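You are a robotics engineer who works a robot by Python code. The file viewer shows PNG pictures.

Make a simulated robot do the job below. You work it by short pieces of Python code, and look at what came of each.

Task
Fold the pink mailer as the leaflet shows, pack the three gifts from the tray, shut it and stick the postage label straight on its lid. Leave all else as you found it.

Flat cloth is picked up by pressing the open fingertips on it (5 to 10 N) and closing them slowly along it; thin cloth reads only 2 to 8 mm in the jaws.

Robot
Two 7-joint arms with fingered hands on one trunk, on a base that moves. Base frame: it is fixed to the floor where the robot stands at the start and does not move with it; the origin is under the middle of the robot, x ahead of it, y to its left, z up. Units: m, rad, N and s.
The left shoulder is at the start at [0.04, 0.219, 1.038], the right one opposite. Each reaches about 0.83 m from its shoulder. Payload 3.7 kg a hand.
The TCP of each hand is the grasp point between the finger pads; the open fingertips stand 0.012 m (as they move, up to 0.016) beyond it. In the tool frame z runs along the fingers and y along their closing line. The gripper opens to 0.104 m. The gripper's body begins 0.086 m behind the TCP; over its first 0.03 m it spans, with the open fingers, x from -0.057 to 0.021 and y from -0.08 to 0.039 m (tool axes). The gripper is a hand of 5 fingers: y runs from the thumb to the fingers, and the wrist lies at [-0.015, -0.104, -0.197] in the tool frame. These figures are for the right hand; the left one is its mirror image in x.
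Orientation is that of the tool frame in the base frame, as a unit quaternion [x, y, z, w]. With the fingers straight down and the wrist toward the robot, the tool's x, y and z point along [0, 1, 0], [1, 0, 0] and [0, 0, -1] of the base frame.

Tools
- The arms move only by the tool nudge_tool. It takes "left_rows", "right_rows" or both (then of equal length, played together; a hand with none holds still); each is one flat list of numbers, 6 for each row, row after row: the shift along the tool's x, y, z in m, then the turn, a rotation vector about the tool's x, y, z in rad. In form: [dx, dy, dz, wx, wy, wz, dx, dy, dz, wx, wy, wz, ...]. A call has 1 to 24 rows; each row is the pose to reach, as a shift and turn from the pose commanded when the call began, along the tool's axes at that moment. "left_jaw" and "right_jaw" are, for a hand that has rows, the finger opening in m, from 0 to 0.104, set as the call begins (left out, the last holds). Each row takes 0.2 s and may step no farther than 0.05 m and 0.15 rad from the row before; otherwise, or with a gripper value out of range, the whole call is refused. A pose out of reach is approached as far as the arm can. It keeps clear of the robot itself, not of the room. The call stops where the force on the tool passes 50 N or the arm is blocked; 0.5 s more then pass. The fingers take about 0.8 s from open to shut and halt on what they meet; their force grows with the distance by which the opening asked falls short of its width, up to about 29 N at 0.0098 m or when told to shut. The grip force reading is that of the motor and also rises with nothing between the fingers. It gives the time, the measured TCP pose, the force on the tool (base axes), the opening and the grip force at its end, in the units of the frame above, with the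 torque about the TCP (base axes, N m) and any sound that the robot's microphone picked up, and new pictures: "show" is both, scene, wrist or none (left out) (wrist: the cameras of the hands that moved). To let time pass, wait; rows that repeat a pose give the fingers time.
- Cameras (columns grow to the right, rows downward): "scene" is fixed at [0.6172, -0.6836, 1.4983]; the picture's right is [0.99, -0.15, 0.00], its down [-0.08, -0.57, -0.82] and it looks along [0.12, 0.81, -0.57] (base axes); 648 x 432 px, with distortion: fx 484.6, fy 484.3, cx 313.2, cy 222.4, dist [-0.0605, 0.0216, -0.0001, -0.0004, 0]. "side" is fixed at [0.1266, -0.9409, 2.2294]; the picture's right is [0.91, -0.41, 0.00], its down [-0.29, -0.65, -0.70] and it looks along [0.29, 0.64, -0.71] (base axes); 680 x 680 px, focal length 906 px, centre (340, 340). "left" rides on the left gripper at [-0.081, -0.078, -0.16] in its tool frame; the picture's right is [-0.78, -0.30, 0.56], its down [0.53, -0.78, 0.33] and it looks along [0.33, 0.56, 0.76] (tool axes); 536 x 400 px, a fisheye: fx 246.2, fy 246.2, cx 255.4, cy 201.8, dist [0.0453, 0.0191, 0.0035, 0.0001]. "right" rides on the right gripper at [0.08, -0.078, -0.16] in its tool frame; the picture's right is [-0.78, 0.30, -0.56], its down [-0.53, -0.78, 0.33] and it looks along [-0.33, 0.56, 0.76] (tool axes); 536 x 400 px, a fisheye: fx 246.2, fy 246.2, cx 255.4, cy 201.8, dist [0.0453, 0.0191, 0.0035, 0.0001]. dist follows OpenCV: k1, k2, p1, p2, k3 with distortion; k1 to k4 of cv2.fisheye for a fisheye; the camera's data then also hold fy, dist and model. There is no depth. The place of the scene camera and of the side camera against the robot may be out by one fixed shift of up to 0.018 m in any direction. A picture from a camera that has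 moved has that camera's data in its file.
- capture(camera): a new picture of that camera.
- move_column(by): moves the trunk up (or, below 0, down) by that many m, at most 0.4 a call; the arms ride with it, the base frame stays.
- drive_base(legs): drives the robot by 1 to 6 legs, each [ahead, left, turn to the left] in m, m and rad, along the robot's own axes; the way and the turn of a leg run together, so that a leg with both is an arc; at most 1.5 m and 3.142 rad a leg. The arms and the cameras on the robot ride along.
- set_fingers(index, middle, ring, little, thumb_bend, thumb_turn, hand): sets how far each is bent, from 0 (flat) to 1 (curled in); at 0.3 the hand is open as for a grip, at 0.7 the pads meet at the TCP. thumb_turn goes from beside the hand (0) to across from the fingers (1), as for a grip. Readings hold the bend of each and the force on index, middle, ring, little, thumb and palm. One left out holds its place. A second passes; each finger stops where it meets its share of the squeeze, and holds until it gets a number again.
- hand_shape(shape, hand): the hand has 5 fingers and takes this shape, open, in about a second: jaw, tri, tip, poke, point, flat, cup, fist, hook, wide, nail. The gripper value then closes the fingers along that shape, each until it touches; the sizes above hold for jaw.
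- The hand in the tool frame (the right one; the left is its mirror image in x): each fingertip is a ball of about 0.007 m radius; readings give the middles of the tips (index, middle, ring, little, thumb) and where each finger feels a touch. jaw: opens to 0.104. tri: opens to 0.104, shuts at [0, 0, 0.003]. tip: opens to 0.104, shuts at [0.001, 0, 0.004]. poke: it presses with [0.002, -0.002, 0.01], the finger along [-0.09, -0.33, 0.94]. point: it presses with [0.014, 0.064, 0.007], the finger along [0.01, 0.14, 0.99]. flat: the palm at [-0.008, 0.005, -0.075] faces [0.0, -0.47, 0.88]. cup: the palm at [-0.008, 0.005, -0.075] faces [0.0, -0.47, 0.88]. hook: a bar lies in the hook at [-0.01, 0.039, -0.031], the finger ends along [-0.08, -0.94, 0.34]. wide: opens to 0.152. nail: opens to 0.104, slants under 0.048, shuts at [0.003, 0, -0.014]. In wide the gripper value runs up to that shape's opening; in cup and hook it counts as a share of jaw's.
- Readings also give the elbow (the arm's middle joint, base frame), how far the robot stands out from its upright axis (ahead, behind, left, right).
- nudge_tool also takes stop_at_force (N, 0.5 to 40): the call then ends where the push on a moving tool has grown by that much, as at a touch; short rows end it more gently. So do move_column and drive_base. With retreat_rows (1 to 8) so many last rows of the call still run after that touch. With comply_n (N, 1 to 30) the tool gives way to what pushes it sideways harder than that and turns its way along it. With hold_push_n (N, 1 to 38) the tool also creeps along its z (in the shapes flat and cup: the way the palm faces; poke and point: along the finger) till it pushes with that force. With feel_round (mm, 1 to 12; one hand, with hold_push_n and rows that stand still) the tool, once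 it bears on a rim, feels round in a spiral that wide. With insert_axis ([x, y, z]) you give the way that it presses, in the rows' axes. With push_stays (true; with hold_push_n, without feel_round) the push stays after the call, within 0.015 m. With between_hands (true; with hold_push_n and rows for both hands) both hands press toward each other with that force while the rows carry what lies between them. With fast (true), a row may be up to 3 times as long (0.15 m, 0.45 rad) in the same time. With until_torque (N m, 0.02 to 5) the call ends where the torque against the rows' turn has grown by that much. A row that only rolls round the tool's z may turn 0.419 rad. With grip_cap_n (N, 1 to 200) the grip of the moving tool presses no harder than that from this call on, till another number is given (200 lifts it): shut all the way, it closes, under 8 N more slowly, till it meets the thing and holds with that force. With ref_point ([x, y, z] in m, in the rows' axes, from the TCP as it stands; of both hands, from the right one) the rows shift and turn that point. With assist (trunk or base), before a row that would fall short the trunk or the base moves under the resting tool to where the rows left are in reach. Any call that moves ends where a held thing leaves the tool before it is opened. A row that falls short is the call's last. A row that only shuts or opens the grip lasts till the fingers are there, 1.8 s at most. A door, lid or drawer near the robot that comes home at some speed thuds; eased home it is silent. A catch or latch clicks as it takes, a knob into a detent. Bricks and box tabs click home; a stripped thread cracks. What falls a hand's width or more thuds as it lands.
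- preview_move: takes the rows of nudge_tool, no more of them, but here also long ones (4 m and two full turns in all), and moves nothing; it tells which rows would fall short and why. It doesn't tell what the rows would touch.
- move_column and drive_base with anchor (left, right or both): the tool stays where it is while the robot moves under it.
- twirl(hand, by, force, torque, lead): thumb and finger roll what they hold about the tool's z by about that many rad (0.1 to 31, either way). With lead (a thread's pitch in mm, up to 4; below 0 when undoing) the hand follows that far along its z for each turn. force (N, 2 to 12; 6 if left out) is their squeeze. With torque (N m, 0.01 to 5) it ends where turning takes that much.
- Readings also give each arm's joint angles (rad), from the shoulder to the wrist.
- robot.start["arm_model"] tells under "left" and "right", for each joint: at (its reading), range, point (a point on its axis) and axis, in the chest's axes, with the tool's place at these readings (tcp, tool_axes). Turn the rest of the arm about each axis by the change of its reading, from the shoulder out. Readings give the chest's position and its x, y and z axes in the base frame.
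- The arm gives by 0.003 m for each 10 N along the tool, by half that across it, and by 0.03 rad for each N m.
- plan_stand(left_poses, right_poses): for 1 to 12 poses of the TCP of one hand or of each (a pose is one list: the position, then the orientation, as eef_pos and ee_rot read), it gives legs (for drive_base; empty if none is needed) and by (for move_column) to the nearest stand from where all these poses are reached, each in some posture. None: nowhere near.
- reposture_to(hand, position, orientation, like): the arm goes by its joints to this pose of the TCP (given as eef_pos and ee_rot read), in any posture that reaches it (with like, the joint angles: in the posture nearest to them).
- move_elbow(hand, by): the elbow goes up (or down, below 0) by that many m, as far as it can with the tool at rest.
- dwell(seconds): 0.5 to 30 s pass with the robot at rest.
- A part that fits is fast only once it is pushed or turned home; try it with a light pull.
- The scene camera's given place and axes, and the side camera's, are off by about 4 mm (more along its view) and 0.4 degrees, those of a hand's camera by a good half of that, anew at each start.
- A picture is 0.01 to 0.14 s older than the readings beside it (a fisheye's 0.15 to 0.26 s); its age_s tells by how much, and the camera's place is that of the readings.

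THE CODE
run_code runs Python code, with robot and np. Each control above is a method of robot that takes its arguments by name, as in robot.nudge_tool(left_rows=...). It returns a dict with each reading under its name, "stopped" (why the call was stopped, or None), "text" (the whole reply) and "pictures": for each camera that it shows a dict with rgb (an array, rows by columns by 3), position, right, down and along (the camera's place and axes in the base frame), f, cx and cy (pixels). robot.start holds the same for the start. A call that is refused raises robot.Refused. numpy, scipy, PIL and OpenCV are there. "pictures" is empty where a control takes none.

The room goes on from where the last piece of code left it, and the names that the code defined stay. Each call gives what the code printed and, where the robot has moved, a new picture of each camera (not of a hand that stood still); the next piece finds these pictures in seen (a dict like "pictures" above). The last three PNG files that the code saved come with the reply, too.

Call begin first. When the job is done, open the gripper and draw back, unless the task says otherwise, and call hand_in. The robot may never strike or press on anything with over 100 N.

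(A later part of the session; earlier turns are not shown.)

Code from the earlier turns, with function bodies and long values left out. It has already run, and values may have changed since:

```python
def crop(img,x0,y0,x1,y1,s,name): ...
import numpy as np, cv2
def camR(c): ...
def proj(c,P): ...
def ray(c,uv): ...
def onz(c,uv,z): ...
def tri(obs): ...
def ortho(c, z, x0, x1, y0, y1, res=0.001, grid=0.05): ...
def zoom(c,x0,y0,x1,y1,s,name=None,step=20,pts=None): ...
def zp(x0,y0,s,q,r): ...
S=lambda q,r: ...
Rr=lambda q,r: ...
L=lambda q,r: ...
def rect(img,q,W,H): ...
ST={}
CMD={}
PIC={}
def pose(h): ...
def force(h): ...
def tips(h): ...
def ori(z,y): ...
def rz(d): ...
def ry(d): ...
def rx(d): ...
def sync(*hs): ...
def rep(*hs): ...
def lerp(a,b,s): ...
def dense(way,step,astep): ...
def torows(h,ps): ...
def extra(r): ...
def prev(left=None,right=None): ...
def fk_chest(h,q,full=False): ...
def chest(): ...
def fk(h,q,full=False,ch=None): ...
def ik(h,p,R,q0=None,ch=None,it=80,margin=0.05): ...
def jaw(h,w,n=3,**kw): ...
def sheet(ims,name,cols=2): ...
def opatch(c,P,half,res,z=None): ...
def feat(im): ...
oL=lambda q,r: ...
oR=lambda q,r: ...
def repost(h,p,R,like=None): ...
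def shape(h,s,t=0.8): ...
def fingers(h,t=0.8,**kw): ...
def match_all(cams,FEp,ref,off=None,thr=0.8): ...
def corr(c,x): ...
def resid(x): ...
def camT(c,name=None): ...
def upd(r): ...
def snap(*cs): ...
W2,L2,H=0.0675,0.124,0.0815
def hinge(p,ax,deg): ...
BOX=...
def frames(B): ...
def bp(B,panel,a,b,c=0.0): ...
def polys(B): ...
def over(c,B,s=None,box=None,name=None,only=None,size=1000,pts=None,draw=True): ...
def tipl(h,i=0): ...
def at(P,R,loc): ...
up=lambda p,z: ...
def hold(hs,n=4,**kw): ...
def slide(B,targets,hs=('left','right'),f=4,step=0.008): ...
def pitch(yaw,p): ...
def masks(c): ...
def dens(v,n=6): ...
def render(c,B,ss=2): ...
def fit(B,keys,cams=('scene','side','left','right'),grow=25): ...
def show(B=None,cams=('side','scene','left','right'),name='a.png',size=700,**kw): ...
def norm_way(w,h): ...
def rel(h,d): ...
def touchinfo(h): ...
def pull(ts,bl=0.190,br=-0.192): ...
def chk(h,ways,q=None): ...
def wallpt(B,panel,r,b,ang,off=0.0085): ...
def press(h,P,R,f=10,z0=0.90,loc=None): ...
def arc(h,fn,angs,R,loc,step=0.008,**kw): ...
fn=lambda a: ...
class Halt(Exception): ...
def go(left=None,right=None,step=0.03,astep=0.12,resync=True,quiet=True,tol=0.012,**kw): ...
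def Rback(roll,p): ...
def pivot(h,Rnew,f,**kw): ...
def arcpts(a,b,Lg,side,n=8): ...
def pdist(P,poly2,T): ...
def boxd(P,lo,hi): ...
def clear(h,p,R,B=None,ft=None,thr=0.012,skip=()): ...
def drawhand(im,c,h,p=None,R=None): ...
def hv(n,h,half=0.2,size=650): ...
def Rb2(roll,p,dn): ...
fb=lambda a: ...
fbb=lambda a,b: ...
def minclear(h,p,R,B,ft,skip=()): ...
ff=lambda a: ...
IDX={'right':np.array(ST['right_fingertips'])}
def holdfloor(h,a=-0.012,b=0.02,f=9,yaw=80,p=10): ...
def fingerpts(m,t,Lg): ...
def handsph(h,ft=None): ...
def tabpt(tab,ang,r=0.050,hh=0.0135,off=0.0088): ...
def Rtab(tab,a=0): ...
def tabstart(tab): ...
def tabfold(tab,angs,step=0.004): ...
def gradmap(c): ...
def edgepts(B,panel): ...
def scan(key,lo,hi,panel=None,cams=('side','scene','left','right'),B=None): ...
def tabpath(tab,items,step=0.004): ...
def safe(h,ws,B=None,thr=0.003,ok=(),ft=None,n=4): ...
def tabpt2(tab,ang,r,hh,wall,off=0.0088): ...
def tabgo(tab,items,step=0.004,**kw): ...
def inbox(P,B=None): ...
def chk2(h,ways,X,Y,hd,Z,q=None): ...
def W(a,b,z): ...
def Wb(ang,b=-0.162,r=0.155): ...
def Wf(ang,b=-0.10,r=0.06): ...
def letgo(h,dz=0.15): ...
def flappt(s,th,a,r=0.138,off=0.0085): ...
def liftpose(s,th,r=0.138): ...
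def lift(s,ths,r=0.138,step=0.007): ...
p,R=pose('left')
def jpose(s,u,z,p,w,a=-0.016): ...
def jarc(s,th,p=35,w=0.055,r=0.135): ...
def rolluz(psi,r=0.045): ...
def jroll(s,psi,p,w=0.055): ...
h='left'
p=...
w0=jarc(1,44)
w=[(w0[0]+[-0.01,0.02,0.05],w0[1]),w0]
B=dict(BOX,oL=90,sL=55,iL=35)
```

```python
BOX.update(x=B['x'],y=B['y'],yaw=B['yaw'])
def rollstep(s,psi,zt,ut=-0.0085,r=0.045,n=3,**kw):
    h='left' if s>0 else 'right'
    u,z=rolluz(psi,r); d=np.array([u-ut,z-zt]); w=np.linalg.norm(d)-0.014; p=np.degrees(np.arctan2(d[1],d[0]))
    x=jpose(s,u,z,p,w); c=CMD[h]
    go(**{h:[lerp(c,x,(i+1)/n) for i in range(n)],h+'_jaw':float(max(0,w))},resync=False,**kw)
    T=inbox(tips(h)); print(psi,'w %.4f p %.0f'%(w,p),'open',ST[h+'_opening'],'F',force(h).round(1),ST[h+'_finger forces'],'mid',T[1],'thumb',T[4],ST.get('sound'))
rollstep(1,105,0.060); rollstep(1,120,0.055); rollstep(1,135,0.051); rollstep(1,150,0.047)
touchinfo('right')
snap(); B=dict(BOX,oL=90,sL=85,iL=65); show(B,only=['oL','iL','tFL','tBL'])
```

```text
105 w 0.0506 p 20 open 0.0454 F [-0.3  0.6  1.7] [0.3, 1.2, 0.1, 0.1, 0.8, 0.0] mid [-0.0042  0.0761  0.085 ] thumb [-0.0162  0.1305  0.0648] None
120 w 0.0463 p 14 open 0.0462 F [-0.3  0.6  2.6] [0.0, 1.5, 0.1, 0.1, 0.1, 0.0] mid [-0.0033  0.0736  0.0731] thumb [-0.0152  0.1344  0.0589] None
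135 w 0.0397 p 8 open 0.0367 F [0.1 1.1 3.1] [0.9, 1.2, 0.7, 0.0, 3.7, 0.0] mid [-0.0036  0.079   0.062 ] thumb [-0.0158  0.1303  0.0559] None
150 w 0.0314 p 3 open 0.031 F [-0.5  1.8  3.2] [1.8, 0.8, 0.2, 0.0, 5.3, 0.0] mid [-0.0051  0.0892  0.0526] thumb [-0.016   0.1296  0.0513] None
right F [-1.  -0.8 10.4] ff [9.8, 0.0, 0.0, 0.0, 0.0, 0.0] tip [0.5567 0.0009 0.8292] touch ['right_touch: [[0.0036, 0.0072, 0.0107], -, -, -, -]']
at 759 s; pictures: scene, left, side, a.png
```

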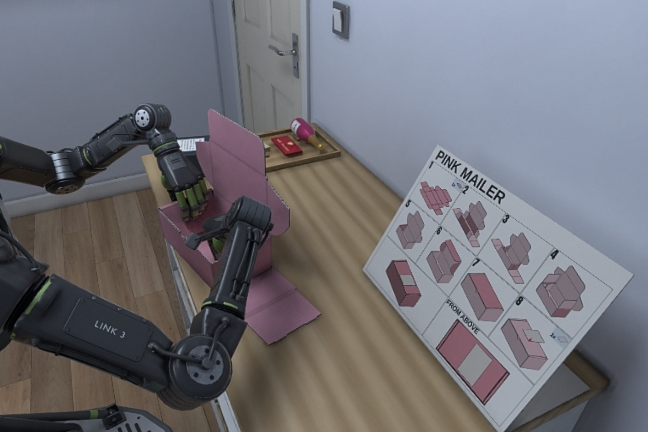

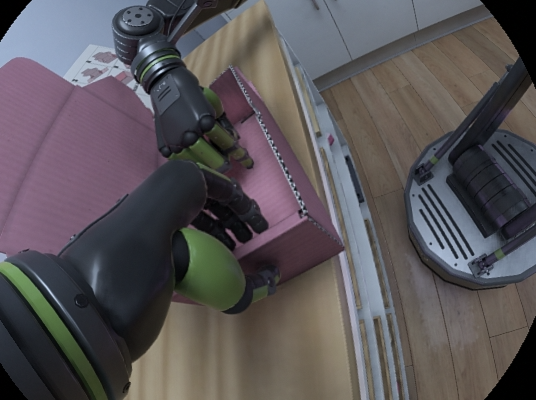

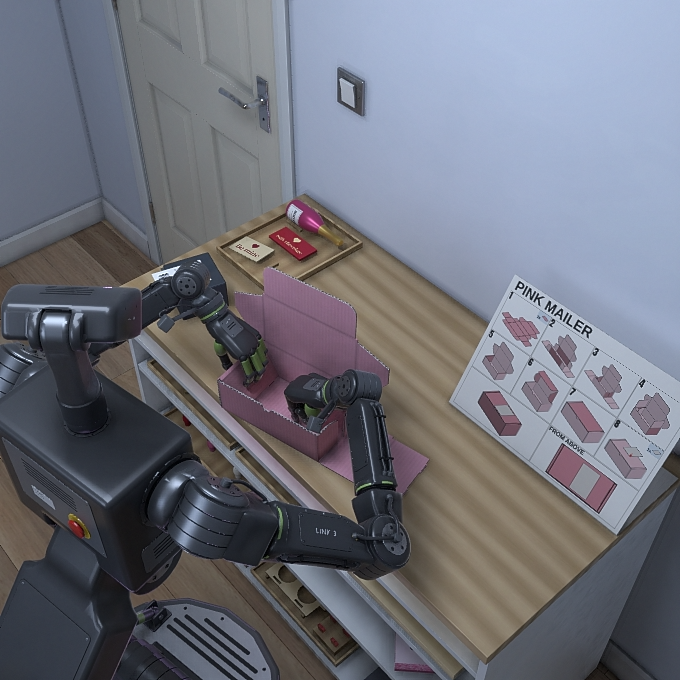

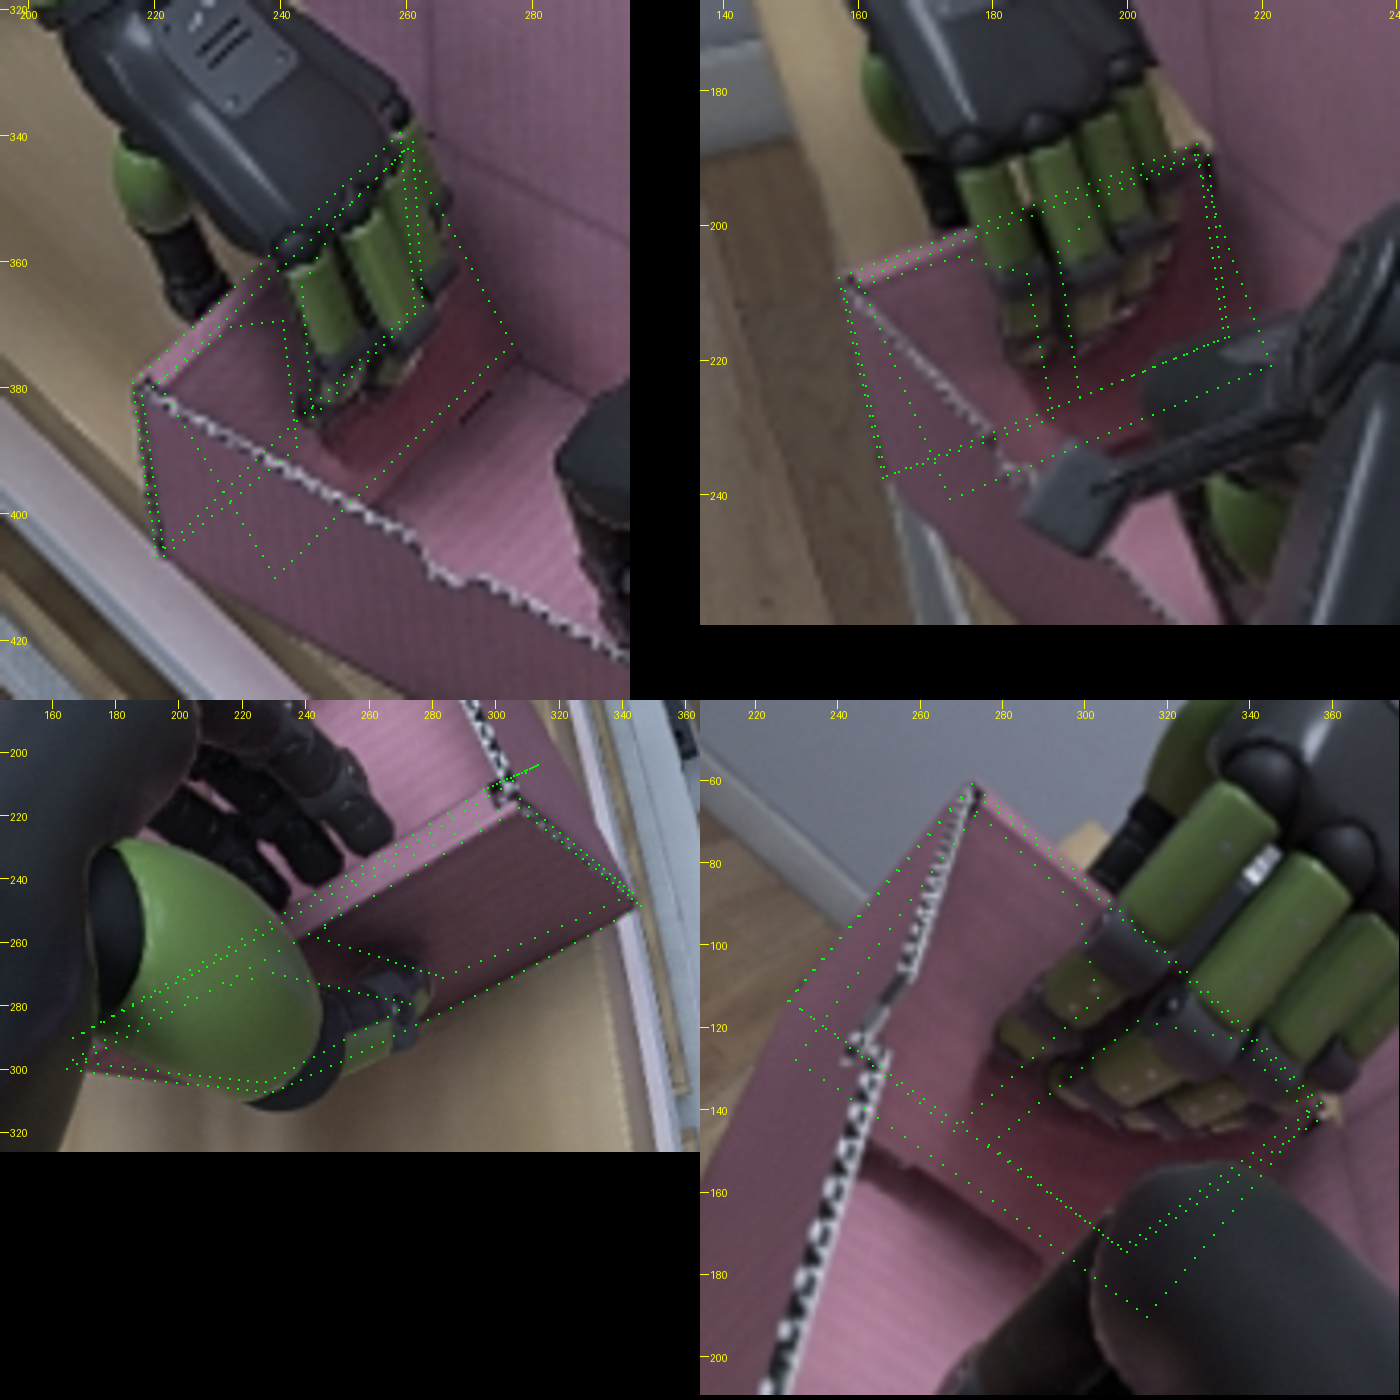

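```python
rollstep(1,162,0.043,ut=-0.0095); rollstep(1,172,0.040,ut=-0.0095); rollstep(1,180,0.038,ut=-0.0095,grip_cap_n=14)
print(ST['left_grasp_force'])
r=jaw('left',0.0,4,grip_cap_n=14); print(extra(r)); print(ST['left_opening'],ST['left_grasp_force'],ST['left_finger forces'],force('left'),inbox(tips('left')))
touchinfo('right')
snap(); B=dict(BOX,oL=90,sL=90,iL=90); show(B,only=['oL','iL','tFL','tBL'],draw=False)
```

```text
162 w 0.0245 p 0 open 0.0228 F [-0.5  0.   5.2] [2.8, 1.5, 0.1, 0.1, 3.6, 0.0] mid [-0.0046  0.0963  0.048 ] thumb [-0.015   0.1292  0.0497] None
172 w 0.0172 p -0 open 0.0216 F [ 1.8 -2.7  8.9] [9.2, 6.2, 1.7, 0.0, 12.2, 0.0] mid [-0.005   0.0984  0.0442] thumb [-0.0163  0.1301  0.0466] None
180 w 0.0110 p 0 open 0.0221 F [ 2.  -6.2 10.8] [9.5, 6.3, 2.1, 0.0, 9.8, 0.1] mid [-0.0038  0.0977  0.0466] thumb [-0.0148  0.1293  0.0488] None
13.7
left joints allow a turn about the tool's z of: [2.793, -1.745] | stops so far: 2, the hardest at 54 N
0.0224 14.1 [9.5, 5.8, 2.8, 0.0, 9.2, 0.1] [ 1.5061 -6.1824 11.    ] [[-0.0215  0.099   0.0464]
 [-0.0049  0.0973  0.0455]
 [ 0.0126  0.0984  0.0502]
 [ 0.026   0.1009  0.0618]
 [-0.0162  0.1293  0.0476]]
right F [-1.   1.1  9.3] ff [8.8, 0.0, 0.1, 0.0, 0.1, 0.0] tip [0.5578 0.0009 0.8297] touch ['right_touch: [[0.0038, 0.0071, 0.0116], -, -, -, -]']
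at 763 s; pictures: scene, left, side, a.png
```

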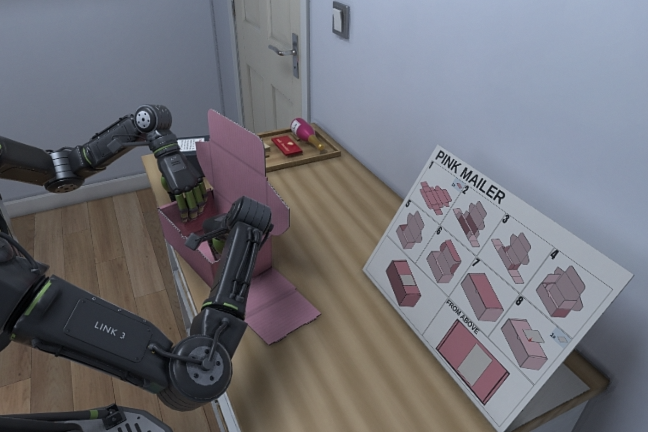

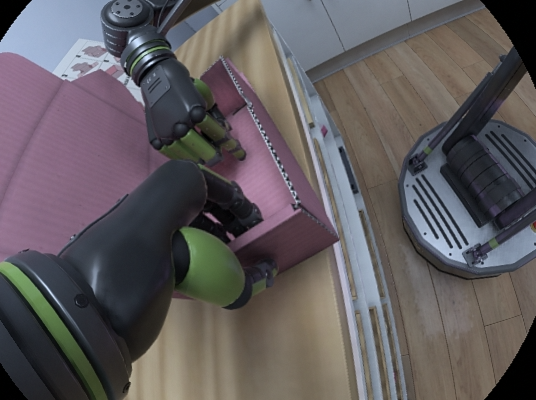

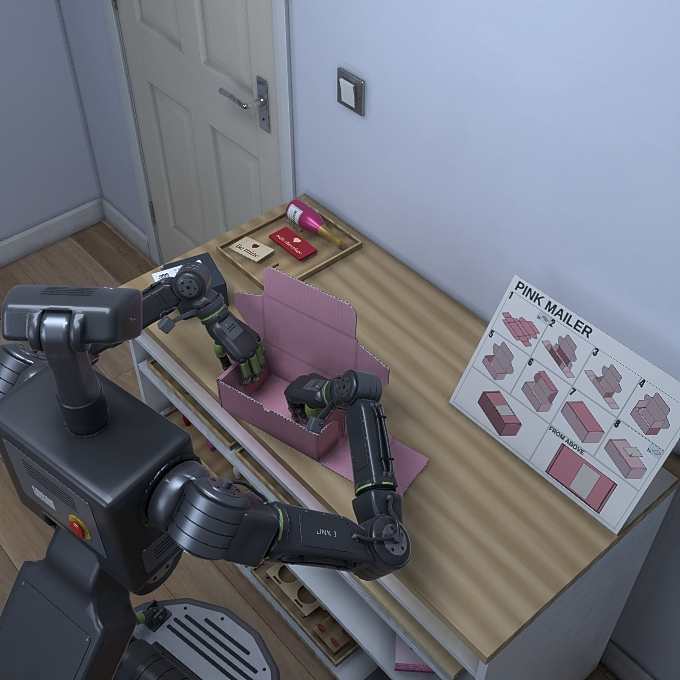

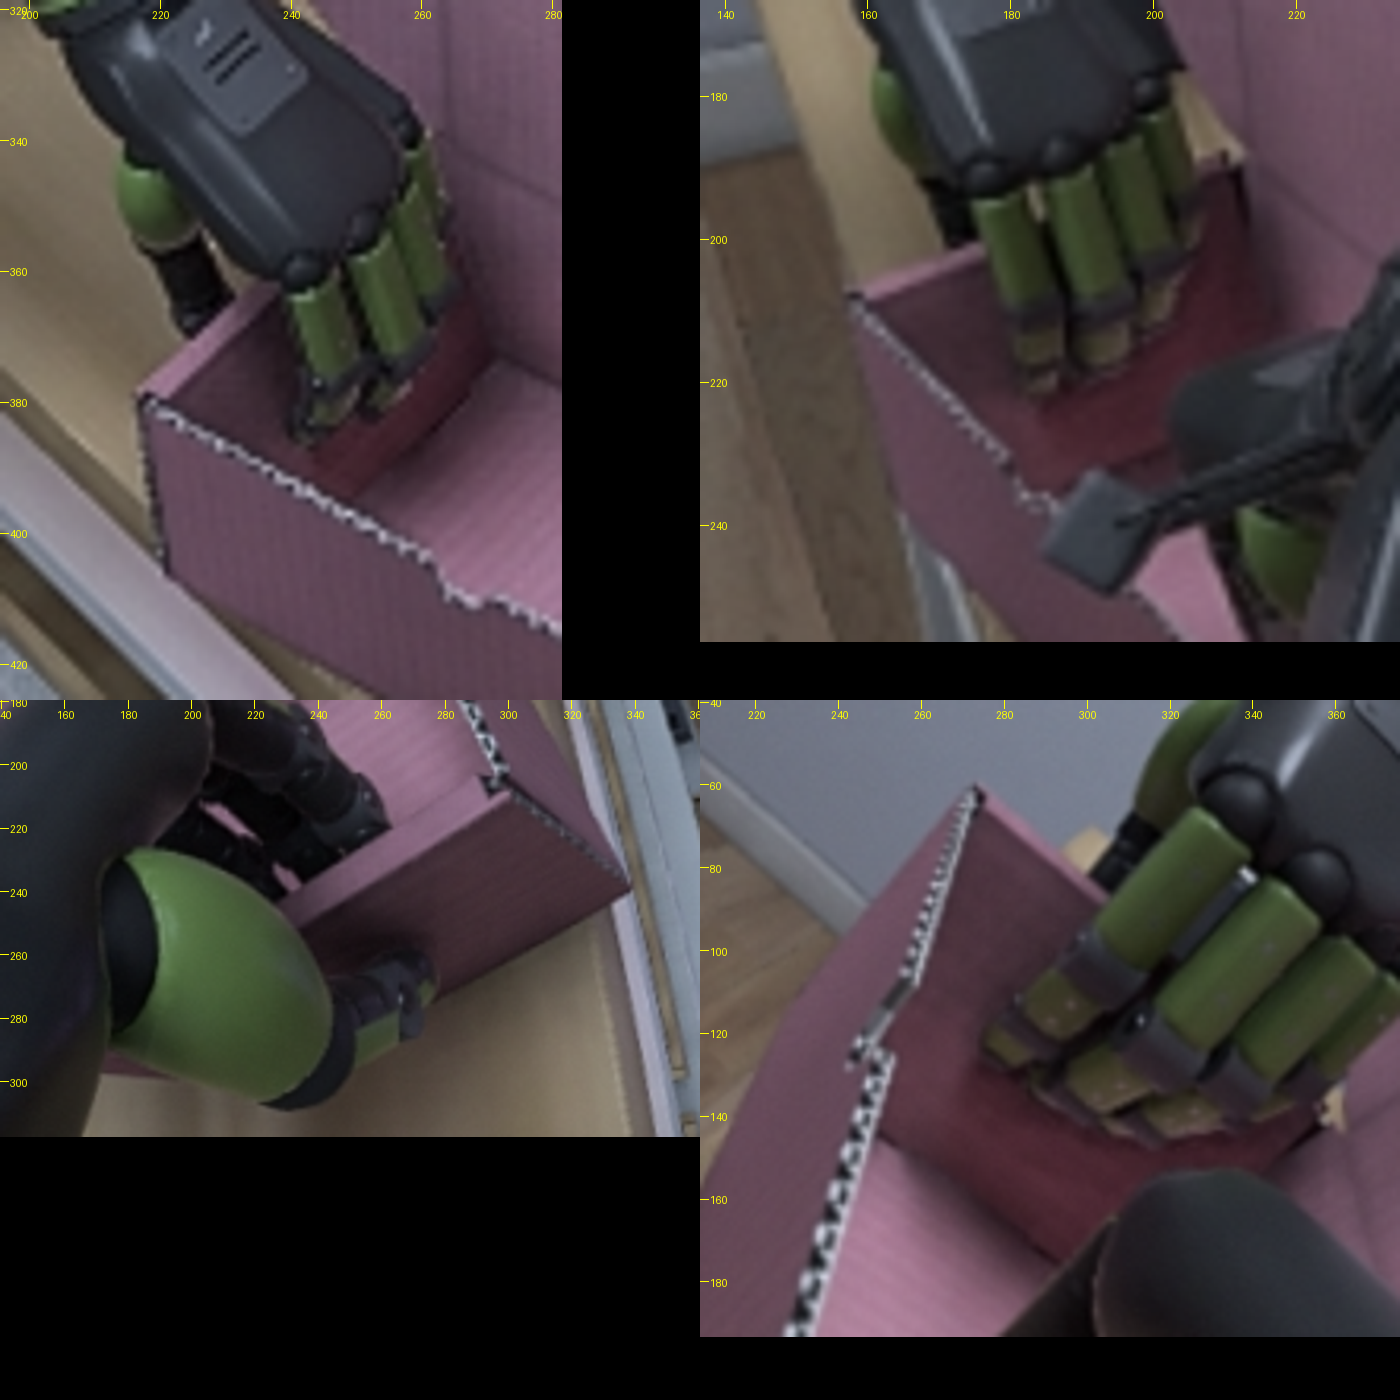

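```python
def st(h='left'):
    T=inbox(tips(h)); print('open',ST[h+'_opening'],'g',ST[h+'_grasp_force'],'F',force(h).round(1),ST[h+'_finger forces'],'mid',T[1],'thumb',T[4],[l for l in ST['text'].split('\n') if 'sound' in l.lower() or 'click' in l.lower()])
print(inbox(CMD[h][0]),inbox(pose(h)[0]))
for k in range(3):
    p,R=CMD[h]; go(left=[(p+[0,-0.0005,0.002],R)]*2,resync=False); st()
```

```text
[-0.016  0.121  0.042] [-0.0157  0.1155  0.0495]
open 0.0224 g 13.6 F [ 1.7 -7.1 10.2] [9.2, 5.4, 2.6, 0.0, 8.9, 0.0] mid [-0.0049  0.0973  0.0457] thumb [-0.0163  0.1293  0.0478] []
open 0.0223 g 14.5 F [ 3.2 -6.   5.9] [8.9, 5.1, 2.4, 0.1, 8.6, 0.0] mid [-0.005   0.0975  0.046 ] thumb [-0.0164  0.1295  0.0482] []
open 0.022 g 14.2 F [ 2.9 -5.2  1.7] [7.7, 4.7, 2.1, 0.1, 8.4, 0.0] mid [-0.0056  0.098   0.0449] thumb [-0.017   0.13    0.0472] []
at 765 s; pictures: scene, side
```

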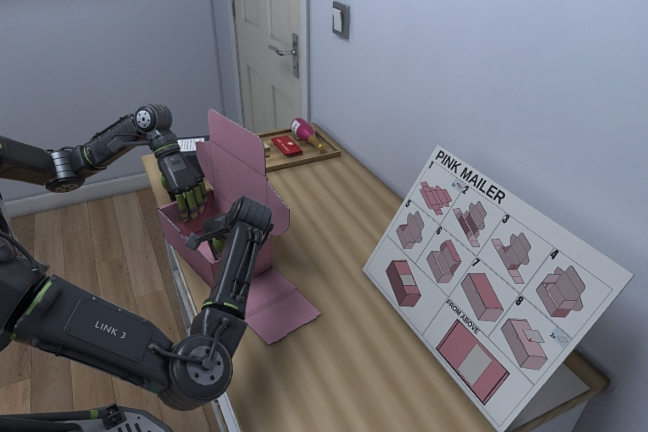

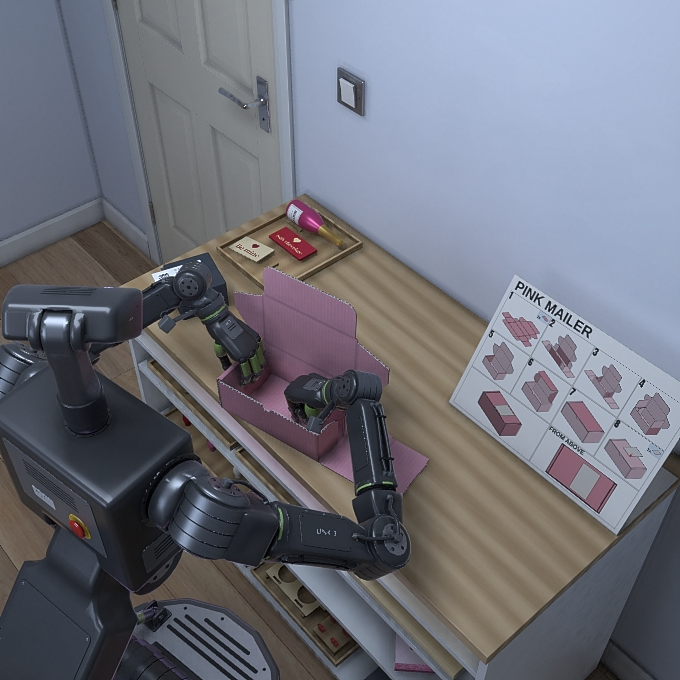

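```python
p0,R0=CMD[h]; ax=rz(BOX['yaw']).apply([1,0,0])
for k,(pp,dz) in enumerate(((3,0.001),(6,0.001),(9,0.001),(12,0.001))):
    go(left=[(p0+[0,-0.001,dz],rz(BOX['yaw'])*pitch(-90,pp))]*3,resync=False); st()
    if ST['left_opening']<0.015: break
touchinfo('right')
snap(); show(B,only=['oL','iL','tFL','tBL'],draw=False)
```

```text
open 0.0214 g 13.9 F [ 1.1 -4.4  0.8] [6.0, 4.4, 2.2, 0.0, 8.6, 0.1] mid [-0.0058  0.0997  0.0459] thumb [-0.0163  0.1306  0.0459] []
open 0.0205 g 14.3 F [ 0.7 -2.5 -0.5] [5.3, 3.7, 2.0, 0.2, 9.3, 0.1] mid [-0.0062  0.101   0.0472] thumb [-0.0171  0.1319  0.0467] []
open 0.0208 g 14.3 F [-0.6 -2.4  0.1] [5.0, 3.0, 2.4, 1.1, 10.7, 0.1] mid [-0.0061  0.1009  0.0481] thumb [-0.017   0.1317  0.046 ] []
open 0.0202 g 14.1 F [ 1.8 -2.3 -0.3] [5.0, 3.0, 2.1, 1.6, 10.9, 0.0] mid [-0.0058  0.0994  0.0485] thumb [-0.0167  0.1301  0.0447] []
right F [-0.9 -0.6  9.9] ff [9.5, 0.0, 0.0, 0.0, 0.0, 0.0] tip [0.5571 0.0024 0.8298] touch ['right_touch: [[0.0047, 0.0077, 0.0111], -, -, -, -]']
at 768 s; pictures: scene, left, side, a.png
```

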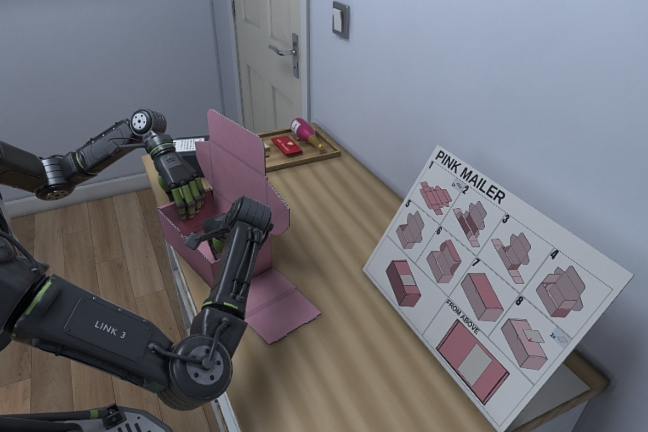

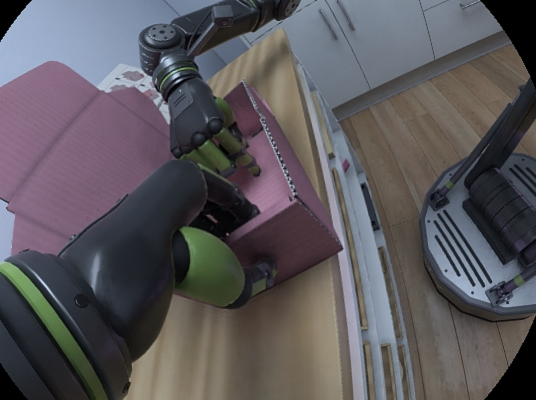

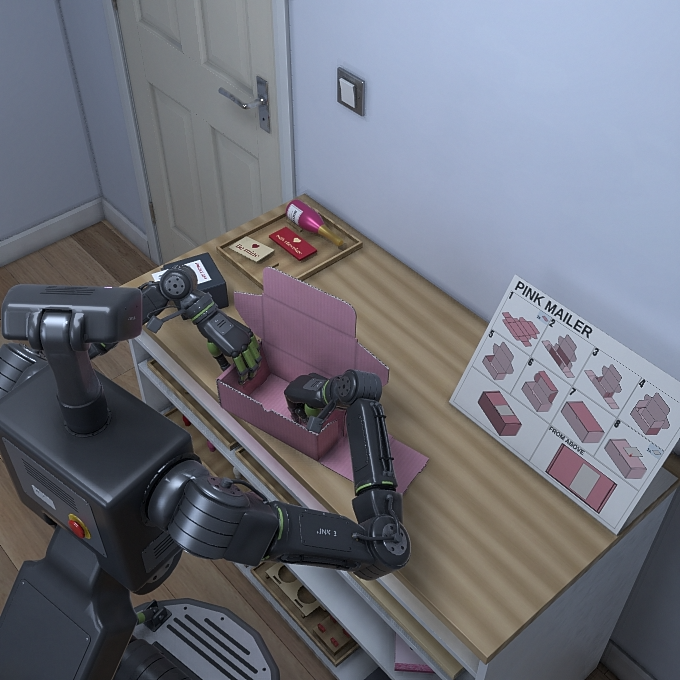

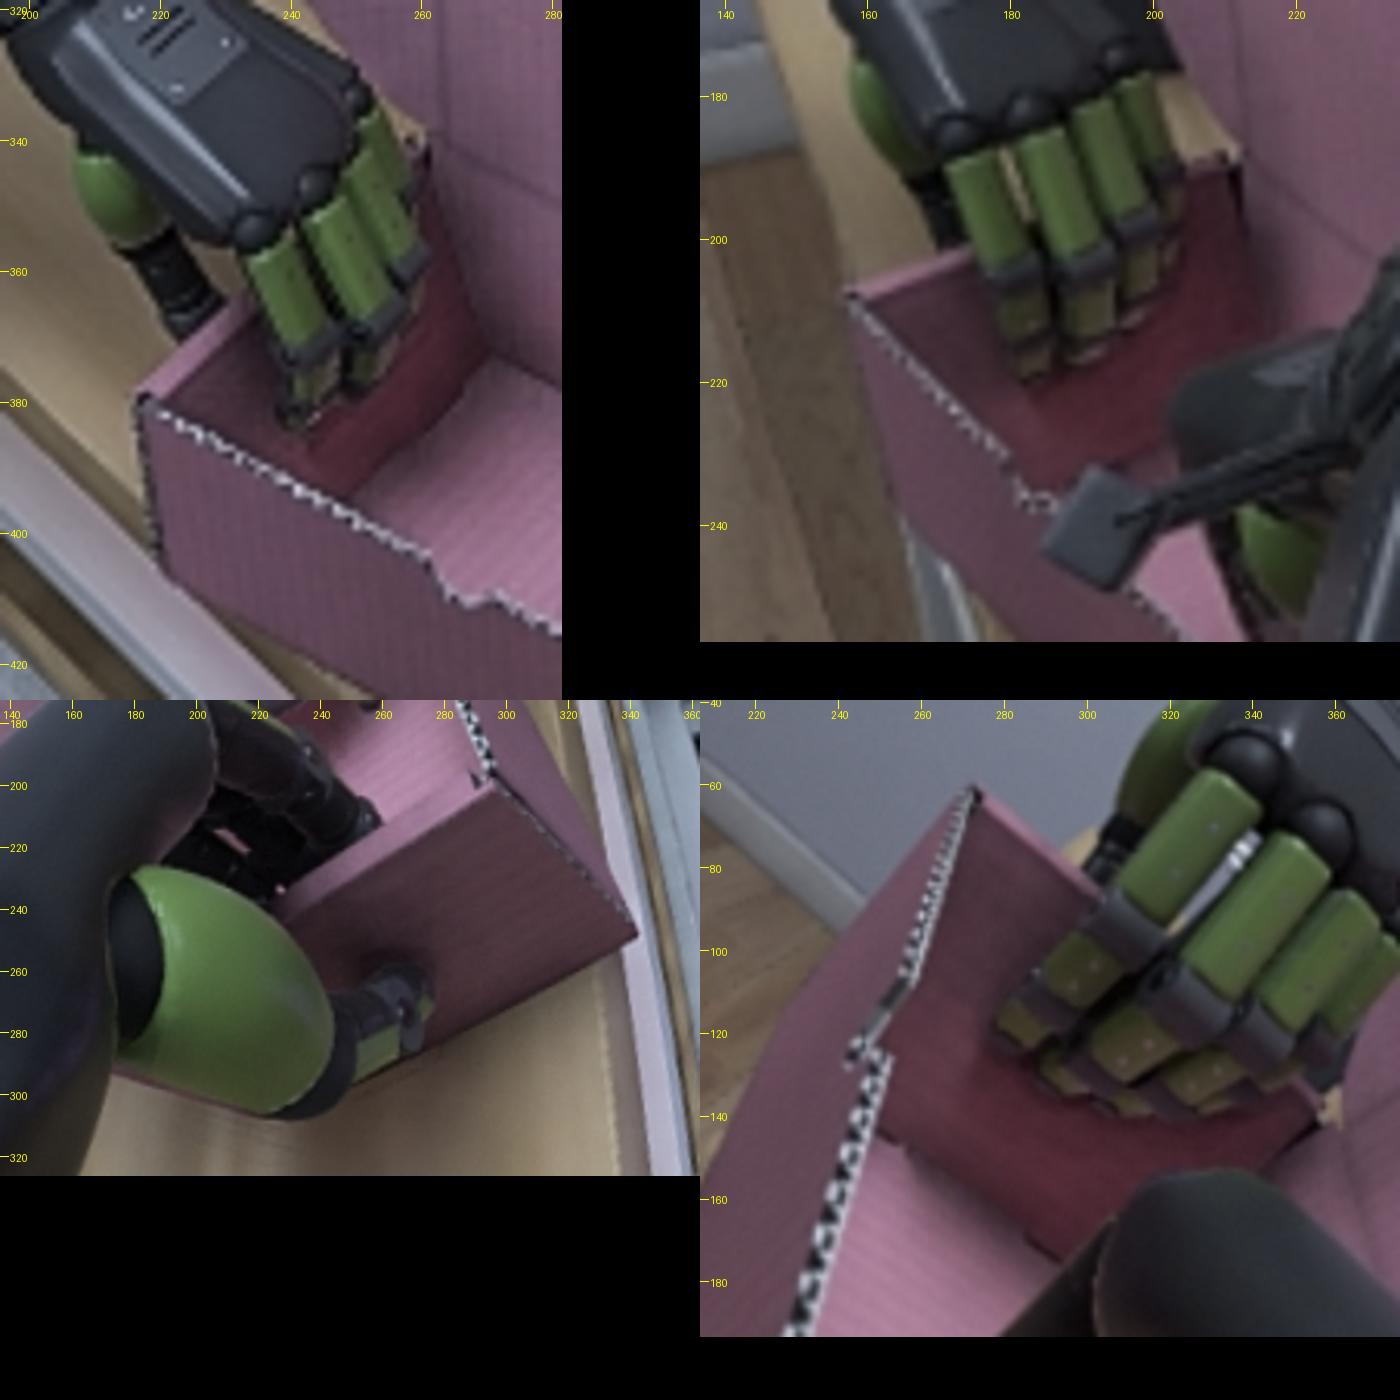

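```python
for cap in (19,24,29):
    r=jaw('left',0.0,4,grip_cap_n=cap); st(); print(extra(r))
    if ST['left_opening']<0.015: break
touchinfo('right')
snap(); show(B,only=['oL','iL','tFL','tBL'],draw=False)
```

```text
open 0.0176 g 18.8 F [ 2.4 -2.2  0.2] [7.8, 4.7, 2.1, 1.7, 15.5, 0.0] mid [-0.0057  0.0994  0.0484] thumb [-0.0166  0.1294  0.0456] []
left joints allow a turn about the tool's z of: [2.618, -1.92] | stops so far: 2, the hardest at 54 N
open 0.0156 g 24.3 F [ 1.6 -2.4  2.4] [10.9, 6.9, 2.1, 2.6, 20.3, 0.0] mid [-0.0049  0.1019  0.0495] thumb [-0.0158  0.1319  0.0467] []
left joints allow a turn about the tool's z of: [2.618, -1.92] | stops so far: 2, the hardest at 54 N
open 0.0144 g 28.8 F [ 1.4 -1.9  2.9] [13.1, 7.0, 2.2, 3.3, 23.7, 0.0] mid [-0.0041  0.104   0.0499] thumb [-0.0161  0.132   0.0467] []
left joints allow a turn about the tool's z of: [2.618, -1.92] | stops so far: 2, the hardest at 54 N
right F [0.  1.1 9.9] ff [9.4, 0.1, 0.0, 0.0, 0.0, 0.1] tip [0.5573 0.0012 0.829 ] touch ['right_touch: [[0.0041, 0.0076, 0.0112], -, -, -, -]']
at 771 s; pictures: scene, left, side, a.png
```

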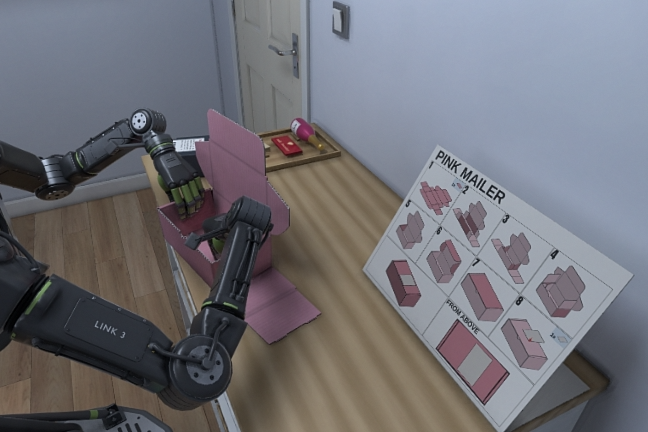

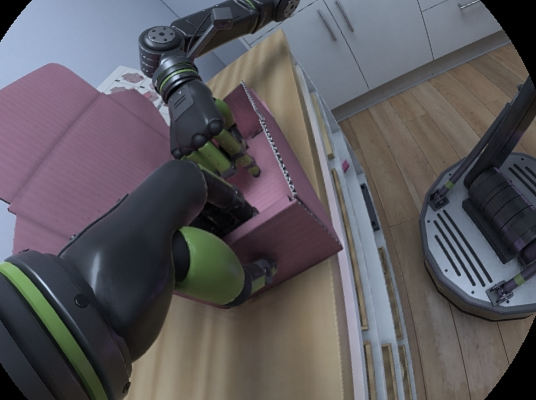

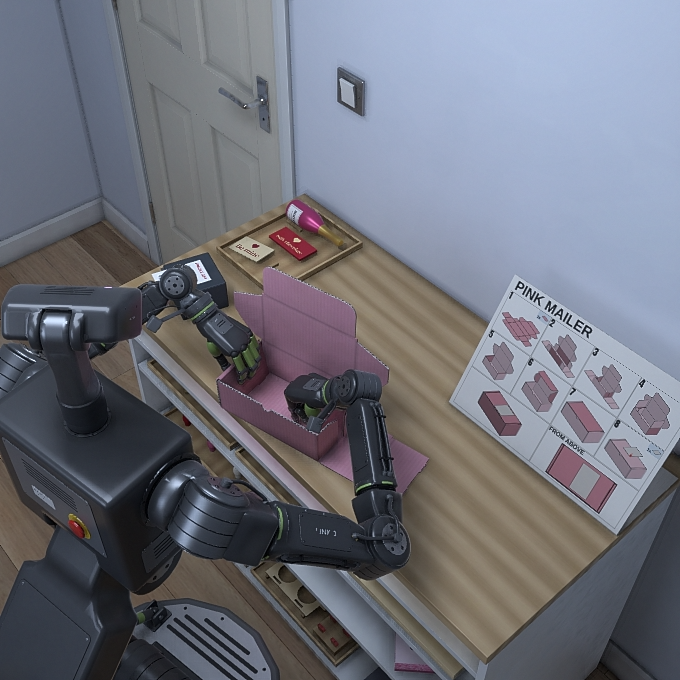

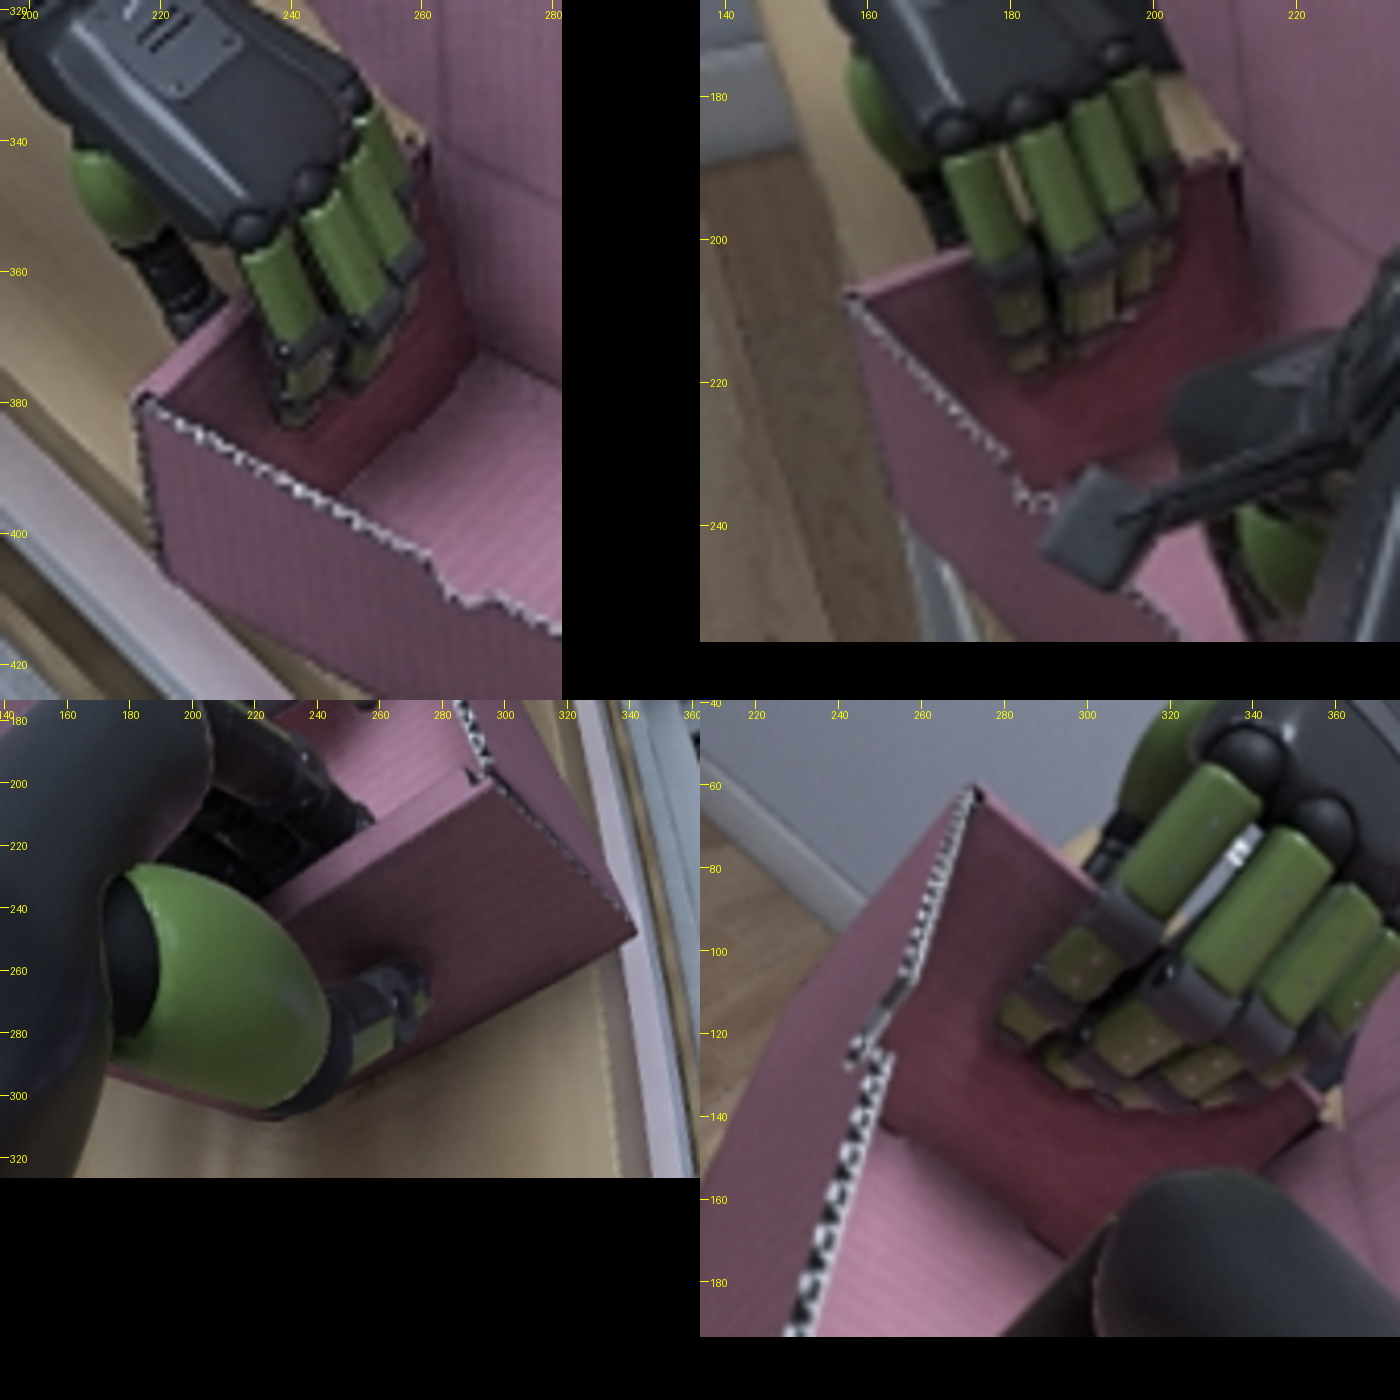

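```python
r=jaw('left',0.024,4,grip_cap_n=200); st()
snap('side','right'); z1=[zoom(PIC['side'],205,325,290,425,6),zoom(PIC['right'],210,40,370,190,4)]
x=at(bp(BOX,'floor',-0.014,0.1135,0.028),rz(BOX['yaw'])*pitch(-90,2),np.array([0,0,0.004]))
go(left=x,left_jaw=0.030,step=0.005,resync=False); st()
snap('side','right'); sheet(z1+[zoom(PIC['side'],205,325,290,425,6),zoom(PIC['right'],210,40,370,190,4)],'a.png')
```

```text
open 0.0241 g 0.1 F [ 0.3 -0.3 -0.3] [0.0, 0.0, 0.0, 0.0, 0.0, 0.0] mid [-0.0041  0.0991  0.0494] thumb [-0.0157  0.1377  0.0427] []
open 0.0282 g 0.2 F [-0.2 -0.1  0.1] [0.0, 0.0, 0.0, 0.1, 0.1, 0.0] mid [-0.0044  0.0908  0.0301] thumb [-0.0153  0.1352  0.0291] []
at 773 s; pictures: scene, left, side, a.png
```

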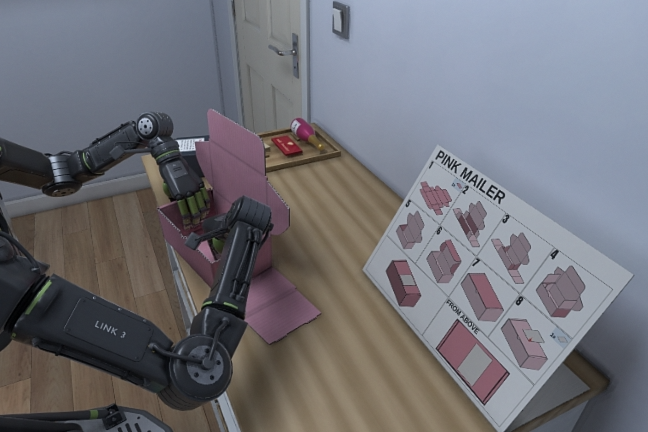

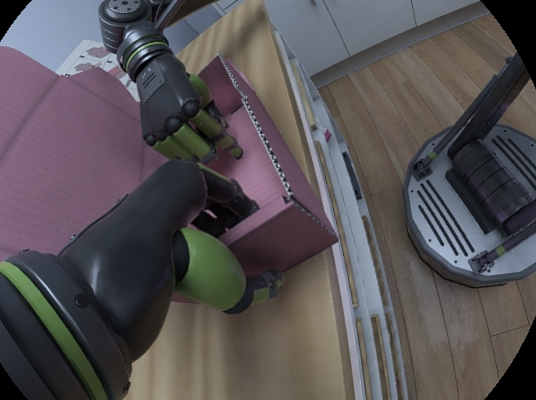

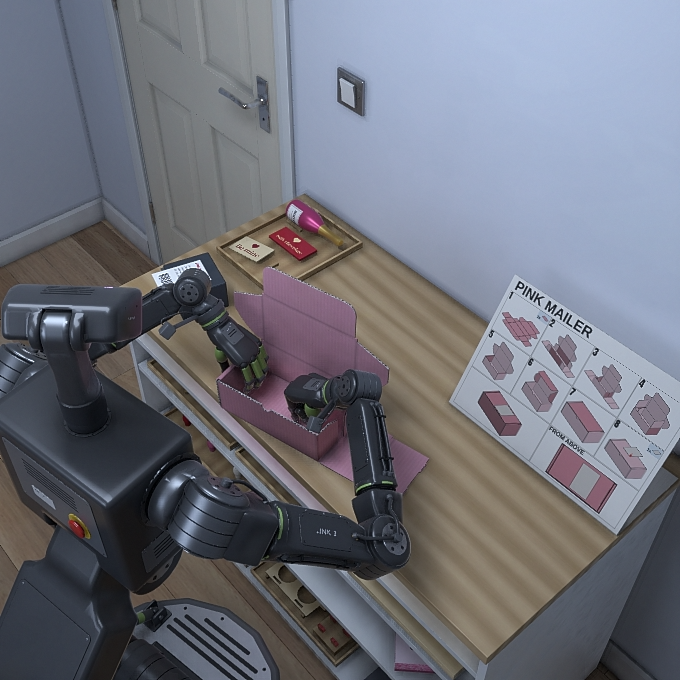

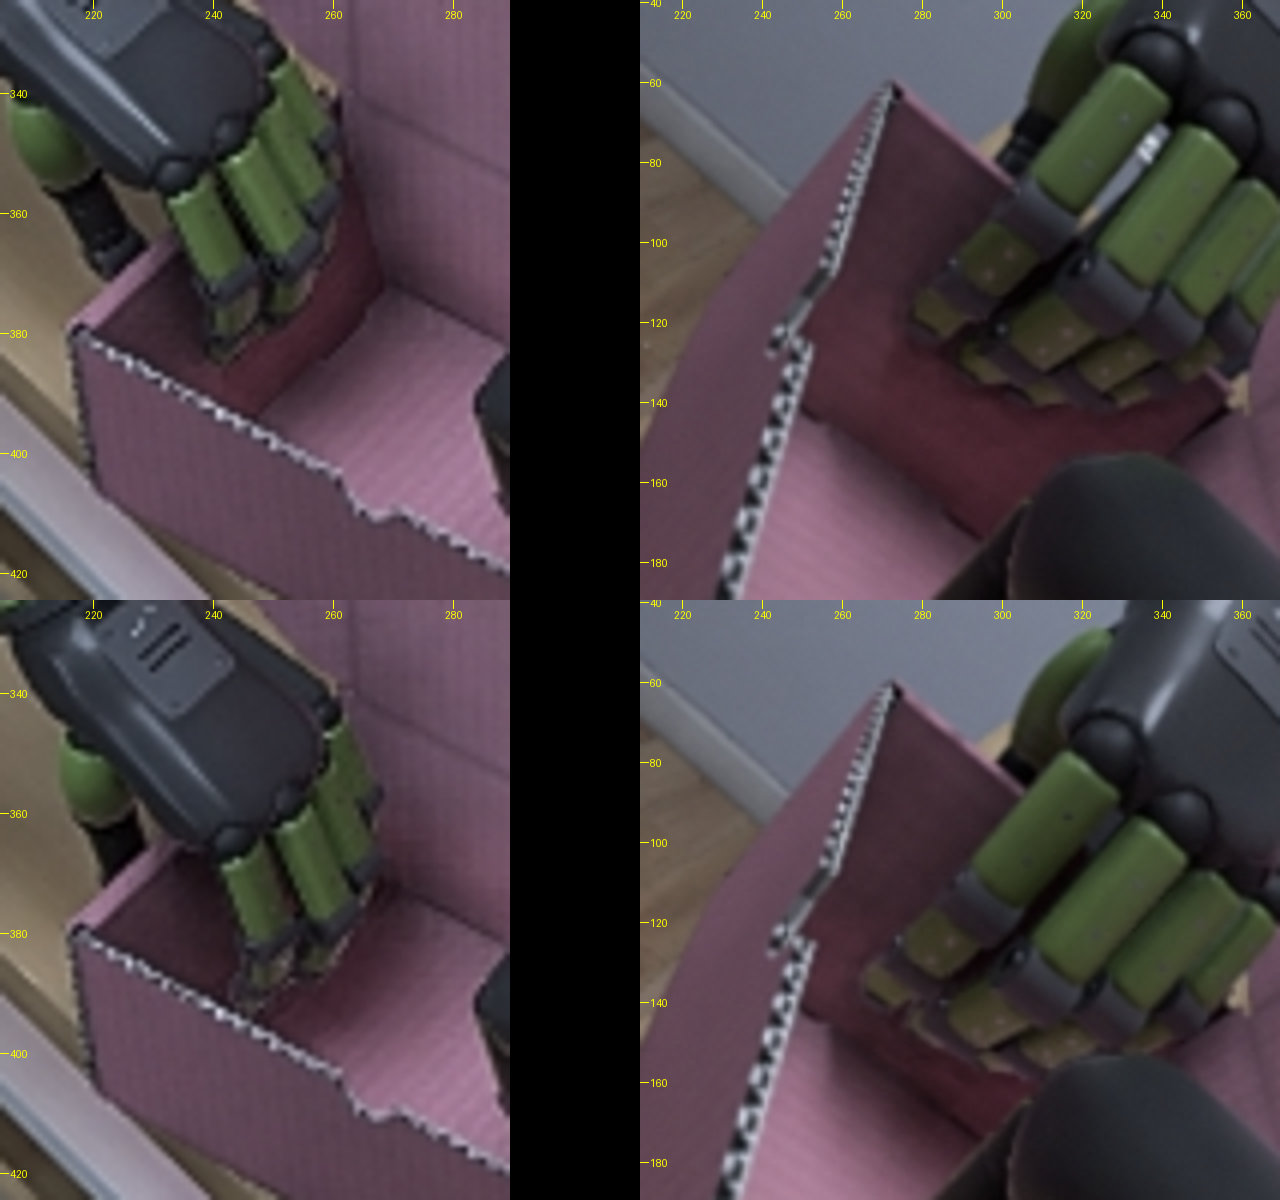

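```python
x=at(bp(BOX,'floor',-0.014,0.1185,0.020),rz(BOX['yaw'])*pitch(-90,1),np.array([0,0,0.004]))
go(left=x,step=0.004,resync=False); st()
for cap in (12,20,29):
    r=jaw('left',0.0,5,grip_cap_n=cap); st(); print(extra(r))
    if ST['left_opening']<0.0095: break
touchinfo('right')
snap(); show(B,only=['oL','iL','tFL','tBL'],draw=False)
```

```text
open 0.0286 g 0.1 F [-0.4 -0.6  1.3] [0.9, 0.7, 0.1, 0.0, 0.1, 0.1] mid [-0.0042  0.094   0.023 ] thumb [-0.0149  0.1399  0.0225] []
open 0.0218 g 12.0 F [ 0.6 -2.7  1. ] [6.5, 3.0, 0.9, 1.4, 9.6, 0.1] mid [-0.0029  0.0966  0.022 ] thumb [-0.013   0.1303  0.0236] []
left joints allow a turn about the tool's z of: [2.618, -1.745] | stops so far: 2, the hardest at 54 N
open 0.0185 g 19.8 F [-0.9  1.7 -0.5] [7.8, 2.5, 0.9, 0.6, 14.6, 0.1] mid [-0.0028  0.1018  0.0226] thumb [-0.0144  0.1313  0.0226] []
left joints allow a turn about the tool's z of: [2.618, -1.745] | stops so far: 2, the hardest at 54 N
open 0.0129 g 28.9 F [-0.3  4.2  0.6] [12.0, 4.0, 1.1, 1.1, 21.6, 0.0] mid [-0.0019  0.1036  0.0221] thumb [-0.0148  0.1236  0.0233] []
left joints allow a turn about the tool's z of: [2.618, -1.745] | stops so far: 2, the hardest at 54 N
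right F [ 0.6 -2.8 10.4] ff [10.1, 0.0, 0.0, 0.0, 0.1, 0.0] tip [0.558  0.0007 0.8294] touch ['right_touch: [[0.0055, 0.0059, 0.012], -, -, -, -]']
at 779 s; pictures: scene, left, side, a.png
```

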